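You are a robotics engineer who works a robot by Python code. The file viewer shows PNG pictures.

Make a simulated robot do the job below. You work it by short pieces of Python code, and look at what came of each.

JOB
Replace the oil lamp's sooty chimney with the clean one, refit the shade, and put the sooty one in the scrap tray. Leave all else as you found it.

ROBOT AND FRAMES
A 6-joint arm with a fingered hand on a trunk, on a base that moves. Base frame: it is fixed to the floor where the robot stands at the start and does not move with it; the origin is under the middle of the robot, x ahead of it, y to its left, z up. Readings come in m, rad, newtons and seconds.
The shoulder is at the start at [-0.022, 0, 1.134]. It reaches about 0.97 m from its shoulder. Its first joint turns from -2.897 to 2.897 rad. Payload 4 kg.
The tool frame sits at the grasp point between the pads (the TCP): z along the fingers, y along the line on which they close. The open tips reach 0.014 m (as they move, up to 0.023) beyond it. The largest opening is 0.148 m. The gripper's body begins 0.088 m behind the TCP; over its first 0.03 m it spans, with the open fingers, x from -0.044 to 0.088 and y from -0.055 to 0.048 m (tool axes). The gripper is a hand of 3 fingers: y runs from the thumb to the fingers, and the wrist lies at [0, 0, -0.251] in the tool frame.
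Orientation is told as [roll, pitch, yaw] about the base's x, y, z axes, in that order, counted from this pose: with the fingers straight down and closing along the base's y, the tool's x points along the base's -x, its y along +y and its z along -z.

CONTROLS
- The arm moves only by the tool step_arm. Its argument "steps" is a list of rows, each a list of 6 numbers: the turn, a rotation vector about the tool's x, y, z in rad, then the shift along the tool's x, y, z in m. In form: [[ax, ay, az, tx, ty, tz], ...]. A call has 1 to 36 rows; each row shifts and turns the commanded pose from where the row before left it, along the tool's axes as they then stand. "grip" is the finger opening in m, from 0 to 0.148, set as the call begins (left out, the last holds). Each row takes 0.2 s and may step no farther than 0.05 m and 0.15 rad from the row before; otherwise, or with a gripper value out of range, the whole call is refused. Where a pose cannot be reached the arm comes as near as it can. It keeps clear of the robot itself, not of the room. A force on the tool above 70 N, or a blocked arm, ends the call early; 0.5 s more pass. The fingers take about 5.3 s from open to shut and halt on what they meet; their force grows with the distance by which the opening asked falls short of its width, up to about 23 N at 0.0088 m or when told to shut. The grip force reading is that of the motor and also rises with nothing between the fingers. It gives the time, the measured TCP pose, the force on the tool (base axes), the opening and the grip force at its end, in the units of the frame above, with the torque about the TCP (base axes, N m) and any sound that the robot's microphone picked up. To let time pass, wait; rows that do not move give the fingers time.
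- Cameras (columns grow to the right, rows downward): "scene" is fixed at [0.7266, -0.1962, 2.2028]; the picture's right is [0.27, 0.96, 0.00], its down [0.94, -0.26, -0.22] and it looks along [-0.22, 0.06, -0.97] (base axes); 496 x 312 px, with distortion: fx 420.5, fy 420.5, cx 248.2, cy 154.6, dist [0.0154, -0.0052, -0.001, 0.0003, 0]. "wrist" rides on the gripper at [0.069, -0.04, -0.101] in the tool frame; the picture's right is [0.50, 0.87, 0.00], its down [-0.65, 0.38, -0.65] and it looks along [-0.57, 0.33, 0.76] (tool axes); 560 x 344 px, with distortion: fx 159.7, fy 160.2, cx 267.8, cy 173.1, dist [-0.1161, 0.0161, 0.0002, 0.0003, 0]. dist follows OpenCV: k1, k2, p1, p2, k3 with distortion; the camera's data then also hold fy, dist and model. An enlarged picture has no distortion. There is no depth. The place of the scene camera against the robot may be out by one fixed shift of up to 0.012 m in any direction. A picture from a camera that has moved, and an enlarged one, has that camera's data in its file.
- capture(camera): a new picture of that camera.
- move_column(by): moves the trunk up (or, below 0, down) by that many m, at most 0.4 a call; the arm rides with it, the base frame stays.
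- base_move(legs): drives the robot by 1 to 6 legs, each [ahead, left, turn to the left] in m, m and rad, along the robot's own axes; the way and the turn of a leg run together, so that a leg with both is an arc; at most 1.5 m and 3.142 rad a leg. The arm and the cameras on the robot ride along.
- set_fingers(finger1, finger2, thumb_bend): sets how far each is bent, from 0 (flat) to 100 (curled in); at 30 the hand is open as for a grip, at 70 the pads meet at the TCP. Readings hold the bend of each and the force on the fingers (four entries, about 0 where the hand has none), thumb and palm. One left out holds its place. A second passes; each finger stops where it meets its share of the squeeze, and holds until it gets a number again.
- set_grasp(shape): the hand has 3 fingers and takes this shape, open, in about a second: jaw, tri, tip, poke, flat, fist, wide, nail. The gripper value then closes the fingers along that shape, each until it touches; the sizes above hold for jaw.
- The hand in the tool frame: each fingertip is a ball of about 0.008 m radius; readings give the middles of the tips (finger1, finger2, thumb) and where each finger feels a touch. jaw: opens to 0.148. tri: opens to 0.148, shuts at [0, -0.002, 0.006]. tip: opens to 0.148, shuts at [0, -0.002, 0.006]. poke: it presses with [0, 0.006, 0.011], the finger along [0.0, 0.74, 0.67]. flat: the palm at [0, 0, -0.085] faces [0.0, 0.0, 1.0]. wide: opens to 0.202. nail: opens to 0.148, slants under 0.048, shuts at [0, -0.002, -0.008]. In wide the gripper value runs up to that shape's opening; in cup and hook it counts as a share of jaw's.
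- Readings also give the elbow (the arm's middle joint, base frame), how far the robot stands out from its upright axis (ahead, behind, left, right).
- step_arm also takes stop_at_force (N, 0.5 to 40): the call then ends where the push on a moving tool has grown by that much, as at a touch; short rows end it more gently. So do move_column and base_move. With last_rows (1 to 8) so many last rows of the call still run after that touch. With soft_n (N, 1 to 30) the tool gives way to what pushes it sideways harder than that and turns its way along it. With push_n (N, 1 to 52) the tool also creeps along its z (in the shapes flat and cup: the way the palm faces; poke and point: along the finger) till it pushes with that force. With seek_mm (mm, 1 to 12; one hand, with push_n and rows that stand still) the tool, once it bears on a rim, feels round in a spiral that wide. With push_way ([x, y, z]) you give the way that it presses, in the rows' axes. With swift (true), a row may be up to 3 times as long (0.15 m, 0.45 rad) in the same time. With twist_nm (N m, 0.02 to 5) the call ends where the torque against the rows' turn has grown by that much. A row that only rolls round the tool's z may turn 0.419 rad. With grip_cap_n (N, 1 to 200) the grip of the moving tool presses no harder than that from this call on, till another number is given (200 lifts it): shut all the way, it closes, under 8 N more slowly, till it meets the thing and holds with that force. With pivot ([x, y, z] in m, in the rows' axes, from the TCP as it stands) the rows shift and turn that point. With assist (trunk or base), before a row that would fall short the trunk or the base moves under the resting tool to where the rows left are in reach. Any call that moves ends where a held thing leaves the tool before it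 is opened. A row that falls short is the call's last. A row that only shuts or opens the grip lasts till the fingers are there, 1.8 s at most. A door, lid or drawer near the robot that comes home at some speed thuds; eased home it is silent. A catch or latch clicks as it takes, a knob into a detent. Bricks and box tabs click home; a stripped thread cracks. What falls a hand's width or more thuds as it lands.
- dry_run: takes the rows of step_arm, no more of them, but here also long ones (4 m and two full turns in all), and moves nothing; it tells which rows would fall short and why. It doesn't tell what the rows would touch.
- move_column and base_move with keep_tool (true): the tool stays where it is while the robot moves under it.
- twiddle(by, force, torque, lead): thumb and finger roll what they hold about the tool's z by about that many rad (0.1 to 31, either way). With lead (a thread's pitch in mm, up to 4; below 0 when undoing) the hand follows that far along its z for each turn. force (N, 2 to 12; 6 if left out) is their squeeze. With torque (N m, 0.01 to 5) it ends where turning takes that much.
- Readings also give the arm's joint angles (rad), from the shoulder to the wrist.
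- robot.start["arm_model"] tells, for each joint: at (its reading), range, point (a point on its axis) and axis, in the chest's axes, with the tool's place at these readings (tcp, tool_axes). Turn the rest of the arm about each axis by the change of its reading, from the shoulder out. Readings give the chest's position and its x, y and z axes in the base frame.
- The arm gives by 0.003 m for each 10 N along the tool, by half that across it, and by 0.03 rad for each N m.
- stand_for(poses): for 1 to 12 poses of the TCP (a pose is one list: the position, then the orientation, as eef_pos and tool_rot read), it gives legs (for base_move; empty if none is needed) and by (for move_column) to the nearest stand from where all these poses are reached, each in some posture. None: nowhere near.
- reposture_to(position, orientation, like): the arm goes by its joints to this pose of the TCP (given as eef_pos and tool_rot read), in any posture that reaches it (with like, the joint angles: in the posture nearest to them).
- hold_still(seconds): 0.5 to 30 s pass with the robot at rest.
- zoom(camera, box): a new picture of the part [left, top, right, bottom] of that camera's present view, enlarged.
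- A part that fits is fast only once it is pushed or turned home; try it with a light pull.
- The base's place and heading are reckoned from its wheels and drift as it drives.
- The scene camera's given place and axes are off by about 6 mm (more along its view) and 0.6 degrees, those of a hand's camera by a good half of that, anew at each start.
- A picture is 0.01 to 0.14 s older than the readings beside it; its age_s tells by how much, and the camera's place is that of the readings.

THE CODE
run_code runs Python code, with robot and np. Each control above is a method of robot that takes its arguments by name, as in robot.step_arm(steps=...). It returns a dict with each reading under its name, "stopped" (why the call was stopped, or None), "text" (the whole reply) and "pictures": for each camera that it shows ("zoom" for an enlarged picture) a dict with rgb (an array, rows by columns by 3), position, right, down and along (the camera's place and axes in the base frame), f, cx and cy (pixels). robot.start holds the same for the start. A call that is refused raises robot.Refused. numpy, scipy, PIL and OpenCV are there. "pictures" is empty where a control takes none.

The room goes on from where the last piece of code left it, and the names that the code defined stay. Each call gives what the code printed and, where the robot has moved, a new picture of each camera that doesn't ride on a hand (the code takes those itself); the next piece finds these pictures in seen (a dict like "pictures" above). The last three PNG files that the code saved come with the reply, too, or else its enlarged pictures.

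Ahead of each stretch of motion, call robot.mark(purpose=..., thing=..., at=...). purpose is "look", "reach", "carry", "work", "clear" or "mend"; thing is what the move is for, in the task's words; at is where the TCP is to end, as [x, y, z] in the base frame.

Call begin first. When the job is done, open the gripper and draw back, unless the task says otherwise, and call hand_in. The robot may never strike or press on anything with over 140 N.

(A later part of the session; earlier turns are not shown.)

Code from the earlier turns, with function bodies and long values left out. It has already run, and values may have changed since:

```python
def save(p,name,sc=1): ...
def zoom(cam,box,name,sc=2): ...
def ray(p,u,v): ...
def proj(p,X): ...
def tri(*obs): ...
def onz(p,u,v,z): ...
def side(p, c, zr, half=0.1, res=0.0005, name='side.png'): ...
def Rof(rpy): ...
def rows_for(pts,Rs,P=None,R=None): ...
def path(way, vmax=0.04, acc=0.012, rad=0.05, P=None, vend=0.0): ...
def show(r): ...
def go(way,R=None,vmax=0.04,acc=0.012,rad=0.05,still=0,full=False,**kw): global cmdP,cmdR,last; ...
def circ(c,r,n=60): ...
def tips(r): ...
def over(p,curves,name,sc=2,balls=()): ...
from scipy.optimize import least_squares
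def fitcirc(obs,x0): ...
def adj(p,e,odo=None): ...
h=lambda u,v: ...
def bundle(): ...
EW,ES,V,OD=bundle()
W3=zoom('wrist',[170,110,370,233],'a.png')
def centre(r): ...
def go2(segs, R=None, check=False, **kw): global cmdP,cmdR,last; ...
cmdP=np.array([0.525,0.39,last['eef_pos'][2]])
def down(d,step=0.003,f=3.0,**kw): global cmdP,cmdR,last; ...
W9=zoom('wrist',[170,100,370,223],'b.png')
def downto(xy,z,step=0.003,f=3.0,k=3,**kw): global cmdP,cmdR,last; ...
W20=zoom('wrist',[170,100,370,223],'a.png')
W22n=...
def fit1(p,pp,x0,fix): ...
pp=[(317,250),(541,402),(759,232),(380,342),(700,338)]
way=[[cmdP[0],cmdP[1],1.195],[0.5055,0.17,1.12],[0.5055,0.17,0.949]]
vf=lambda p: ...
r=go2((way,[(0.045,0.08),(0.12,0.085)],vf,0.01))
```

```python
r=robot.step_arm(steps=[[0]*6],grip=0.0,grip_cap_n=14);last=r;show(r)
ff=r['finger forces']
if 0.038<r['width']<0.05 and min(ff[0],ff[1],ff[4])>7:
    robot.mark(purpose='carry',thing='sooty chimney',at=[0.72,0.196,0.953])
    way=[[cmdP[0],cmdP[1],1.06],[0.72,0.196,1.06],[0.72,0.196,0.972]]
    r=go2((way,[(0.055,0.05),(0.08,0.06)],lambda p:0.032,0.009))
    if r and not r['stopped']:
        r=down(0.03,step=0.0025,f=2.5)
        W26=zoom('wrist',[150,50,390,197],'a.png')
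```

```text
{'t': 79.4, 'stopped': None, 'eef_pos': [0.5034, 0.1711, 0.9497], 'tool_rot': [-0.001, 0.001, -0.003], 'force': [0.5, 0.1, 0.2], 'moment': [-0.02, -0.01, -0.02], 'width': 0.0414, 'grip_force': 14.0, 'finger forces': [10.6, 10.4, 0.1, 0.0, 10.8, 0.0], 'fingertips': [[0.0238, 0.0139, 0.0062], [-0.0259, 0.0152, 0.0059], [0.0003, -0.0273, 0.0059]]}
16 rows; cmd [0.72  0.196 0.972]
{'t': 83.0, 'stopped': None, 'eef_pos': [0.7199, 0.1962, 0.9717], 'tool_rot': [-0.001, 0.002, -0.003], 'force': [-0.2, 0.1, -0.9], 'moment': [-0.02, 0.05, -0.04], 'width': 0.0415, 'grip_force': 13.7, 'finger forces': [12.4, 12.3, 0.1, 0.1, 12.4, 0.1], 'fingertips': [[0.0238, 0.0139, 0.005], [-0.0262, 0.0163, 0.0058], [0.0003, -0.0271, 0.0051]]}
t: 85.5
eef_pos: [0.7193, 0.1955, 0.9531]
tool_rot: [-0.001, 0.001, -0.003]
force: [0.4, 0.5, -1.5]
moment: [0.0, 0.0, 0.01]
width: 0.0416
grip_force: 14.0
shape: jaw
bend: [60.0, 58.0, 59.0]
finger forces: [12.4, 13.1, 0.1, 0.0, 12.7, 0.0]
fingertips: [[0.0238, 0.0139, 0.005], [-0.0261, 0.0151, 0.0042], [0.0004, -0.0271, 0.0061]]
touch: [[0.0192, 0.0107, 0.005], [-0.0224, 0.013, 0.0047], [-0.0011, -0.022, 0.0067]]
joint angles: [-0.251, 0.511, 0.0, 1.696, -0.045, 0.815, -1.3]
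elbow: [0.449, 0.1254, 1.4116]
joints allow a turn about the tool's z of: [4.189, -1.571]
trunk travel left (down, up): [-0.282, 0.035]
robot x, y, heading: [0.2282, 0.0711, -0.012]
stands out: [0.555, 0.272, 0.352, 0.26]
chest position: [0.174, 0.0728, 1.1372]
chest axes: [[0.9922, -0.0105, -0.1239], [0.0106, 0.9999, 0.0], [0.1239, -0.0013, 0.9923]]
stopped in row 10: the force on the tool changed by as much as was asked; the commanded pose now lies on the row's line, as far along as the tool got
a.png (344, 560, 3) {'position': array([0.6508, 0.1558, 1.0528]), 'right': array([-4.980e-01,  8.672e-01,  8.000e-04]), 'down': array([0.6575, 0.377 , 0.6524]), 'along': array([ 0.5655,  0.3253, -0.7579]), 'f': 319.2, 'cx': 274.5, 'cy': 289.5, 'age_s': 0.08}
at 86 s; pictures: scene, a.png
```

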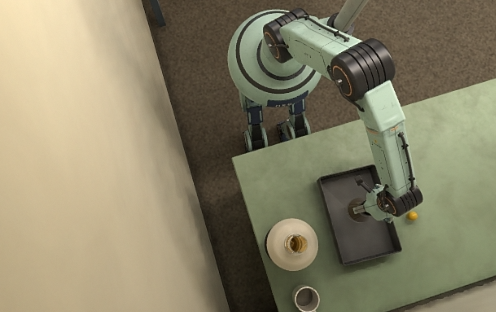

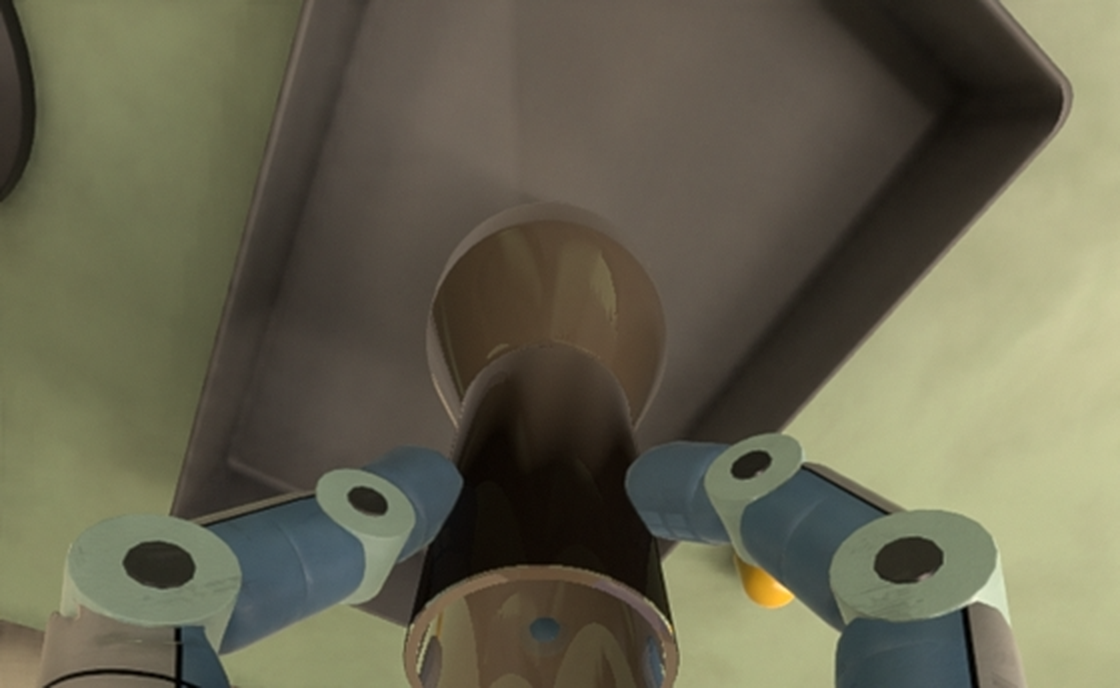

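```python
robot.mark(purpose='clear',thing='sooty chimney',at=[0.53,0.17,1.14])
r=robot.step_arm(steps=[[0]*6],grip=0.08);last=r;show(r)
r=go2(([[0.72,0.196,1.11],[0.53,0.17,1.14]],[(0.10,0.10)],lambda p:0.035,0.01),grip=0.12)
W27=robot.capture(camera='wrist')['pictures']['wrist'];save(W27,'w.png',2)
Z27=zoom('scene',[200,125,496,312],'a.png')
W27l=zoom('wrist',[0,90,180,220],'b.png')
```

```text
{'t': 86.7, 'stopped': None, 'eef_pos': [0.7194, 0.1955, 0.9533], 'tool_rot': [-0.001, 0.001, -0.003], 'force': [-1.1, 0.2, -1.3], 'moment': [0.02, 0.01, 0.0], 'width': 0.0798, 'grip_force': 0.1, 'finger forces': [0.0, 0.0, 0.1, 0.0, 0.0, 0.1], 'fingertips': [[0.0405, 0.0239, 0.0058], [-0.0408, 0.0244, 0.0063], [0.0003, -0.0473, 0.0058]]}
13 rows; cmd [0.53 0.17 1.14]
{'t': 89.7, 'stopped': None, 'eef_pos': [0.5292, 0.1706, 1.1415], 'tool_rot': [-0.001, 0.001, -0.003], 'force': [0.4, 0.4, 0.4], 'moment': [0.01, 0.0, 0.01], 'width': 0.1169, 'grip_force': 0.0, 'finger forces': [0.0, 0.1, 0.0, 0.1, 0.0, 0.1], 'fingertips': [[0.0591, 0.0342, 0.0057], [-0.0591, 0.0347, 0.0064], [0.0, -0.0678, 0.0056]]}
a.png (312, 496, 3) {'position': array([ 0.7266, -0.1962,  2.2028]), 'right': array([0.2679, 0.9634, 0.    ]), 'down': array([ 0.9389, -0.2611, -0.2243]), 'along': array([-0.2161,  0.0601, -0.9745]), 'f': 701.5, 'cx': 82.4, 'cy': 49.2, 'age_s': 0.089}
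b.png (344, 560, 3) {'position': array([0.4613, 0.1323, 1.24  ]), 'right': array([-0.4997,  0.8662, -0.0021]), 'down': array([0.6551, 0.3795, 0.6533]), 'along': array([ 0.5667,  0.3251, -0.7571]), 'f': 341.5, 'cx': 735.7, 'cy': 219.2, 'age_s': 0.081}
at 90 s; pictures: scene, w.png, a.png, b.png
```

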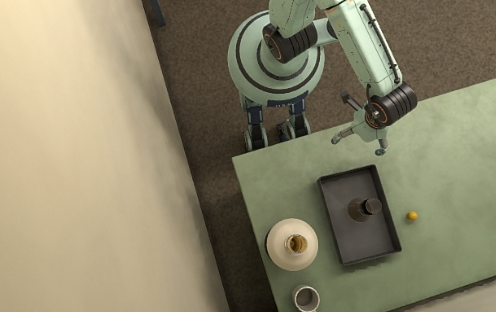

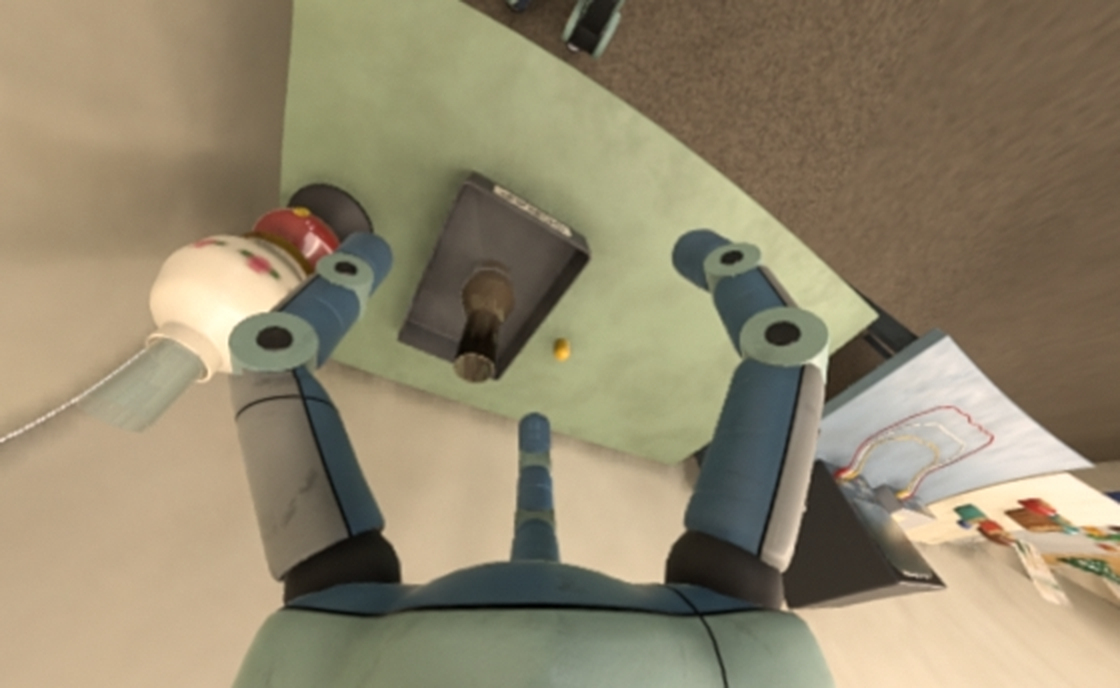

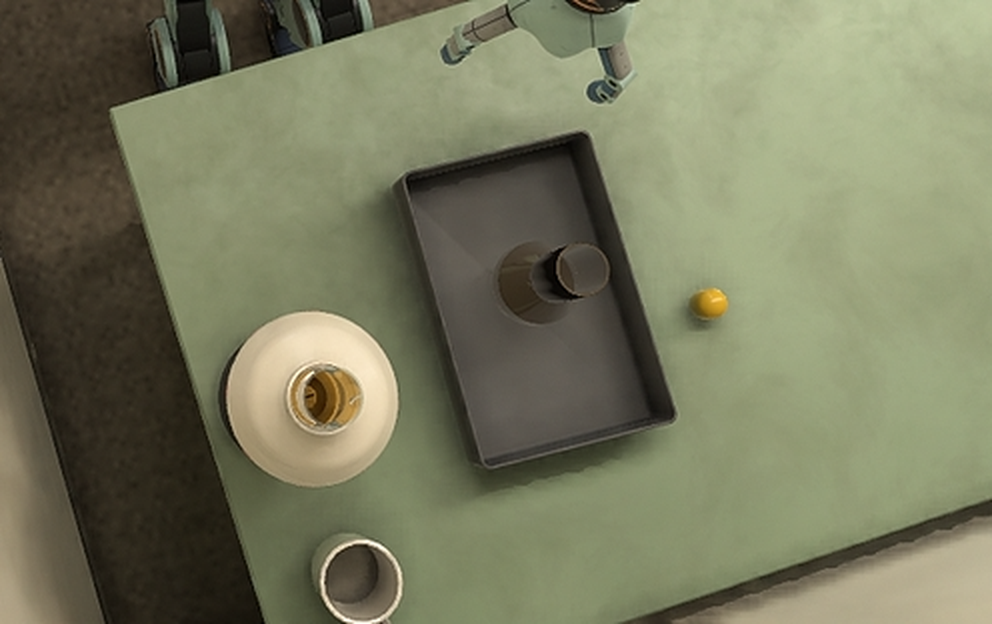

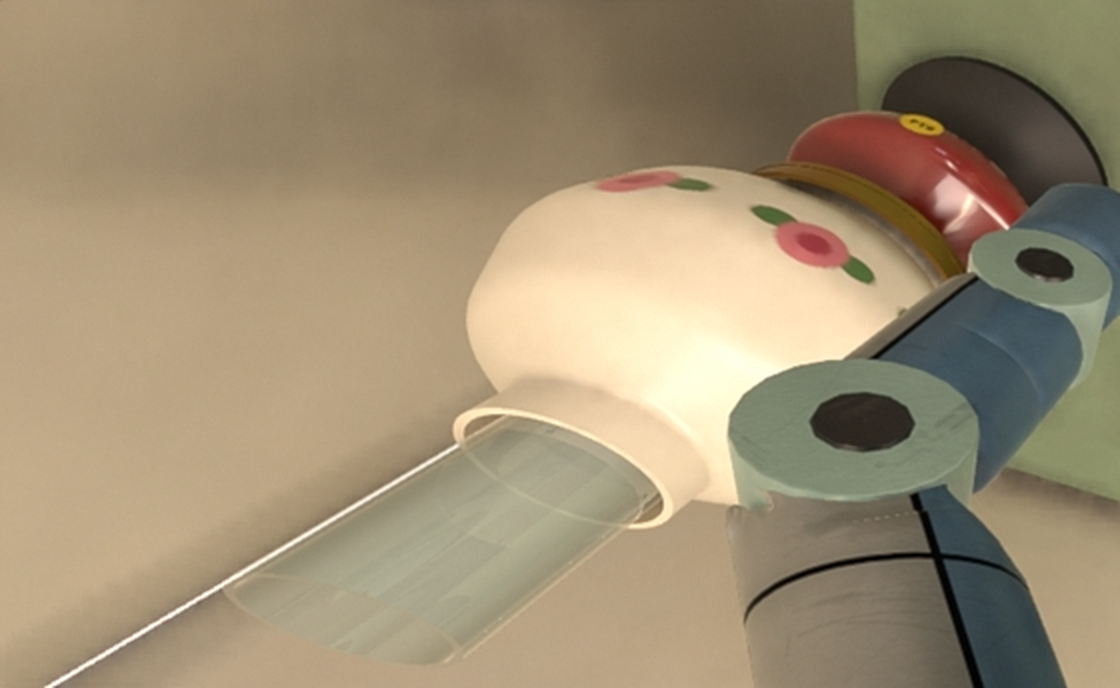

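Request:
hand_in()

```text
Handed in.
```

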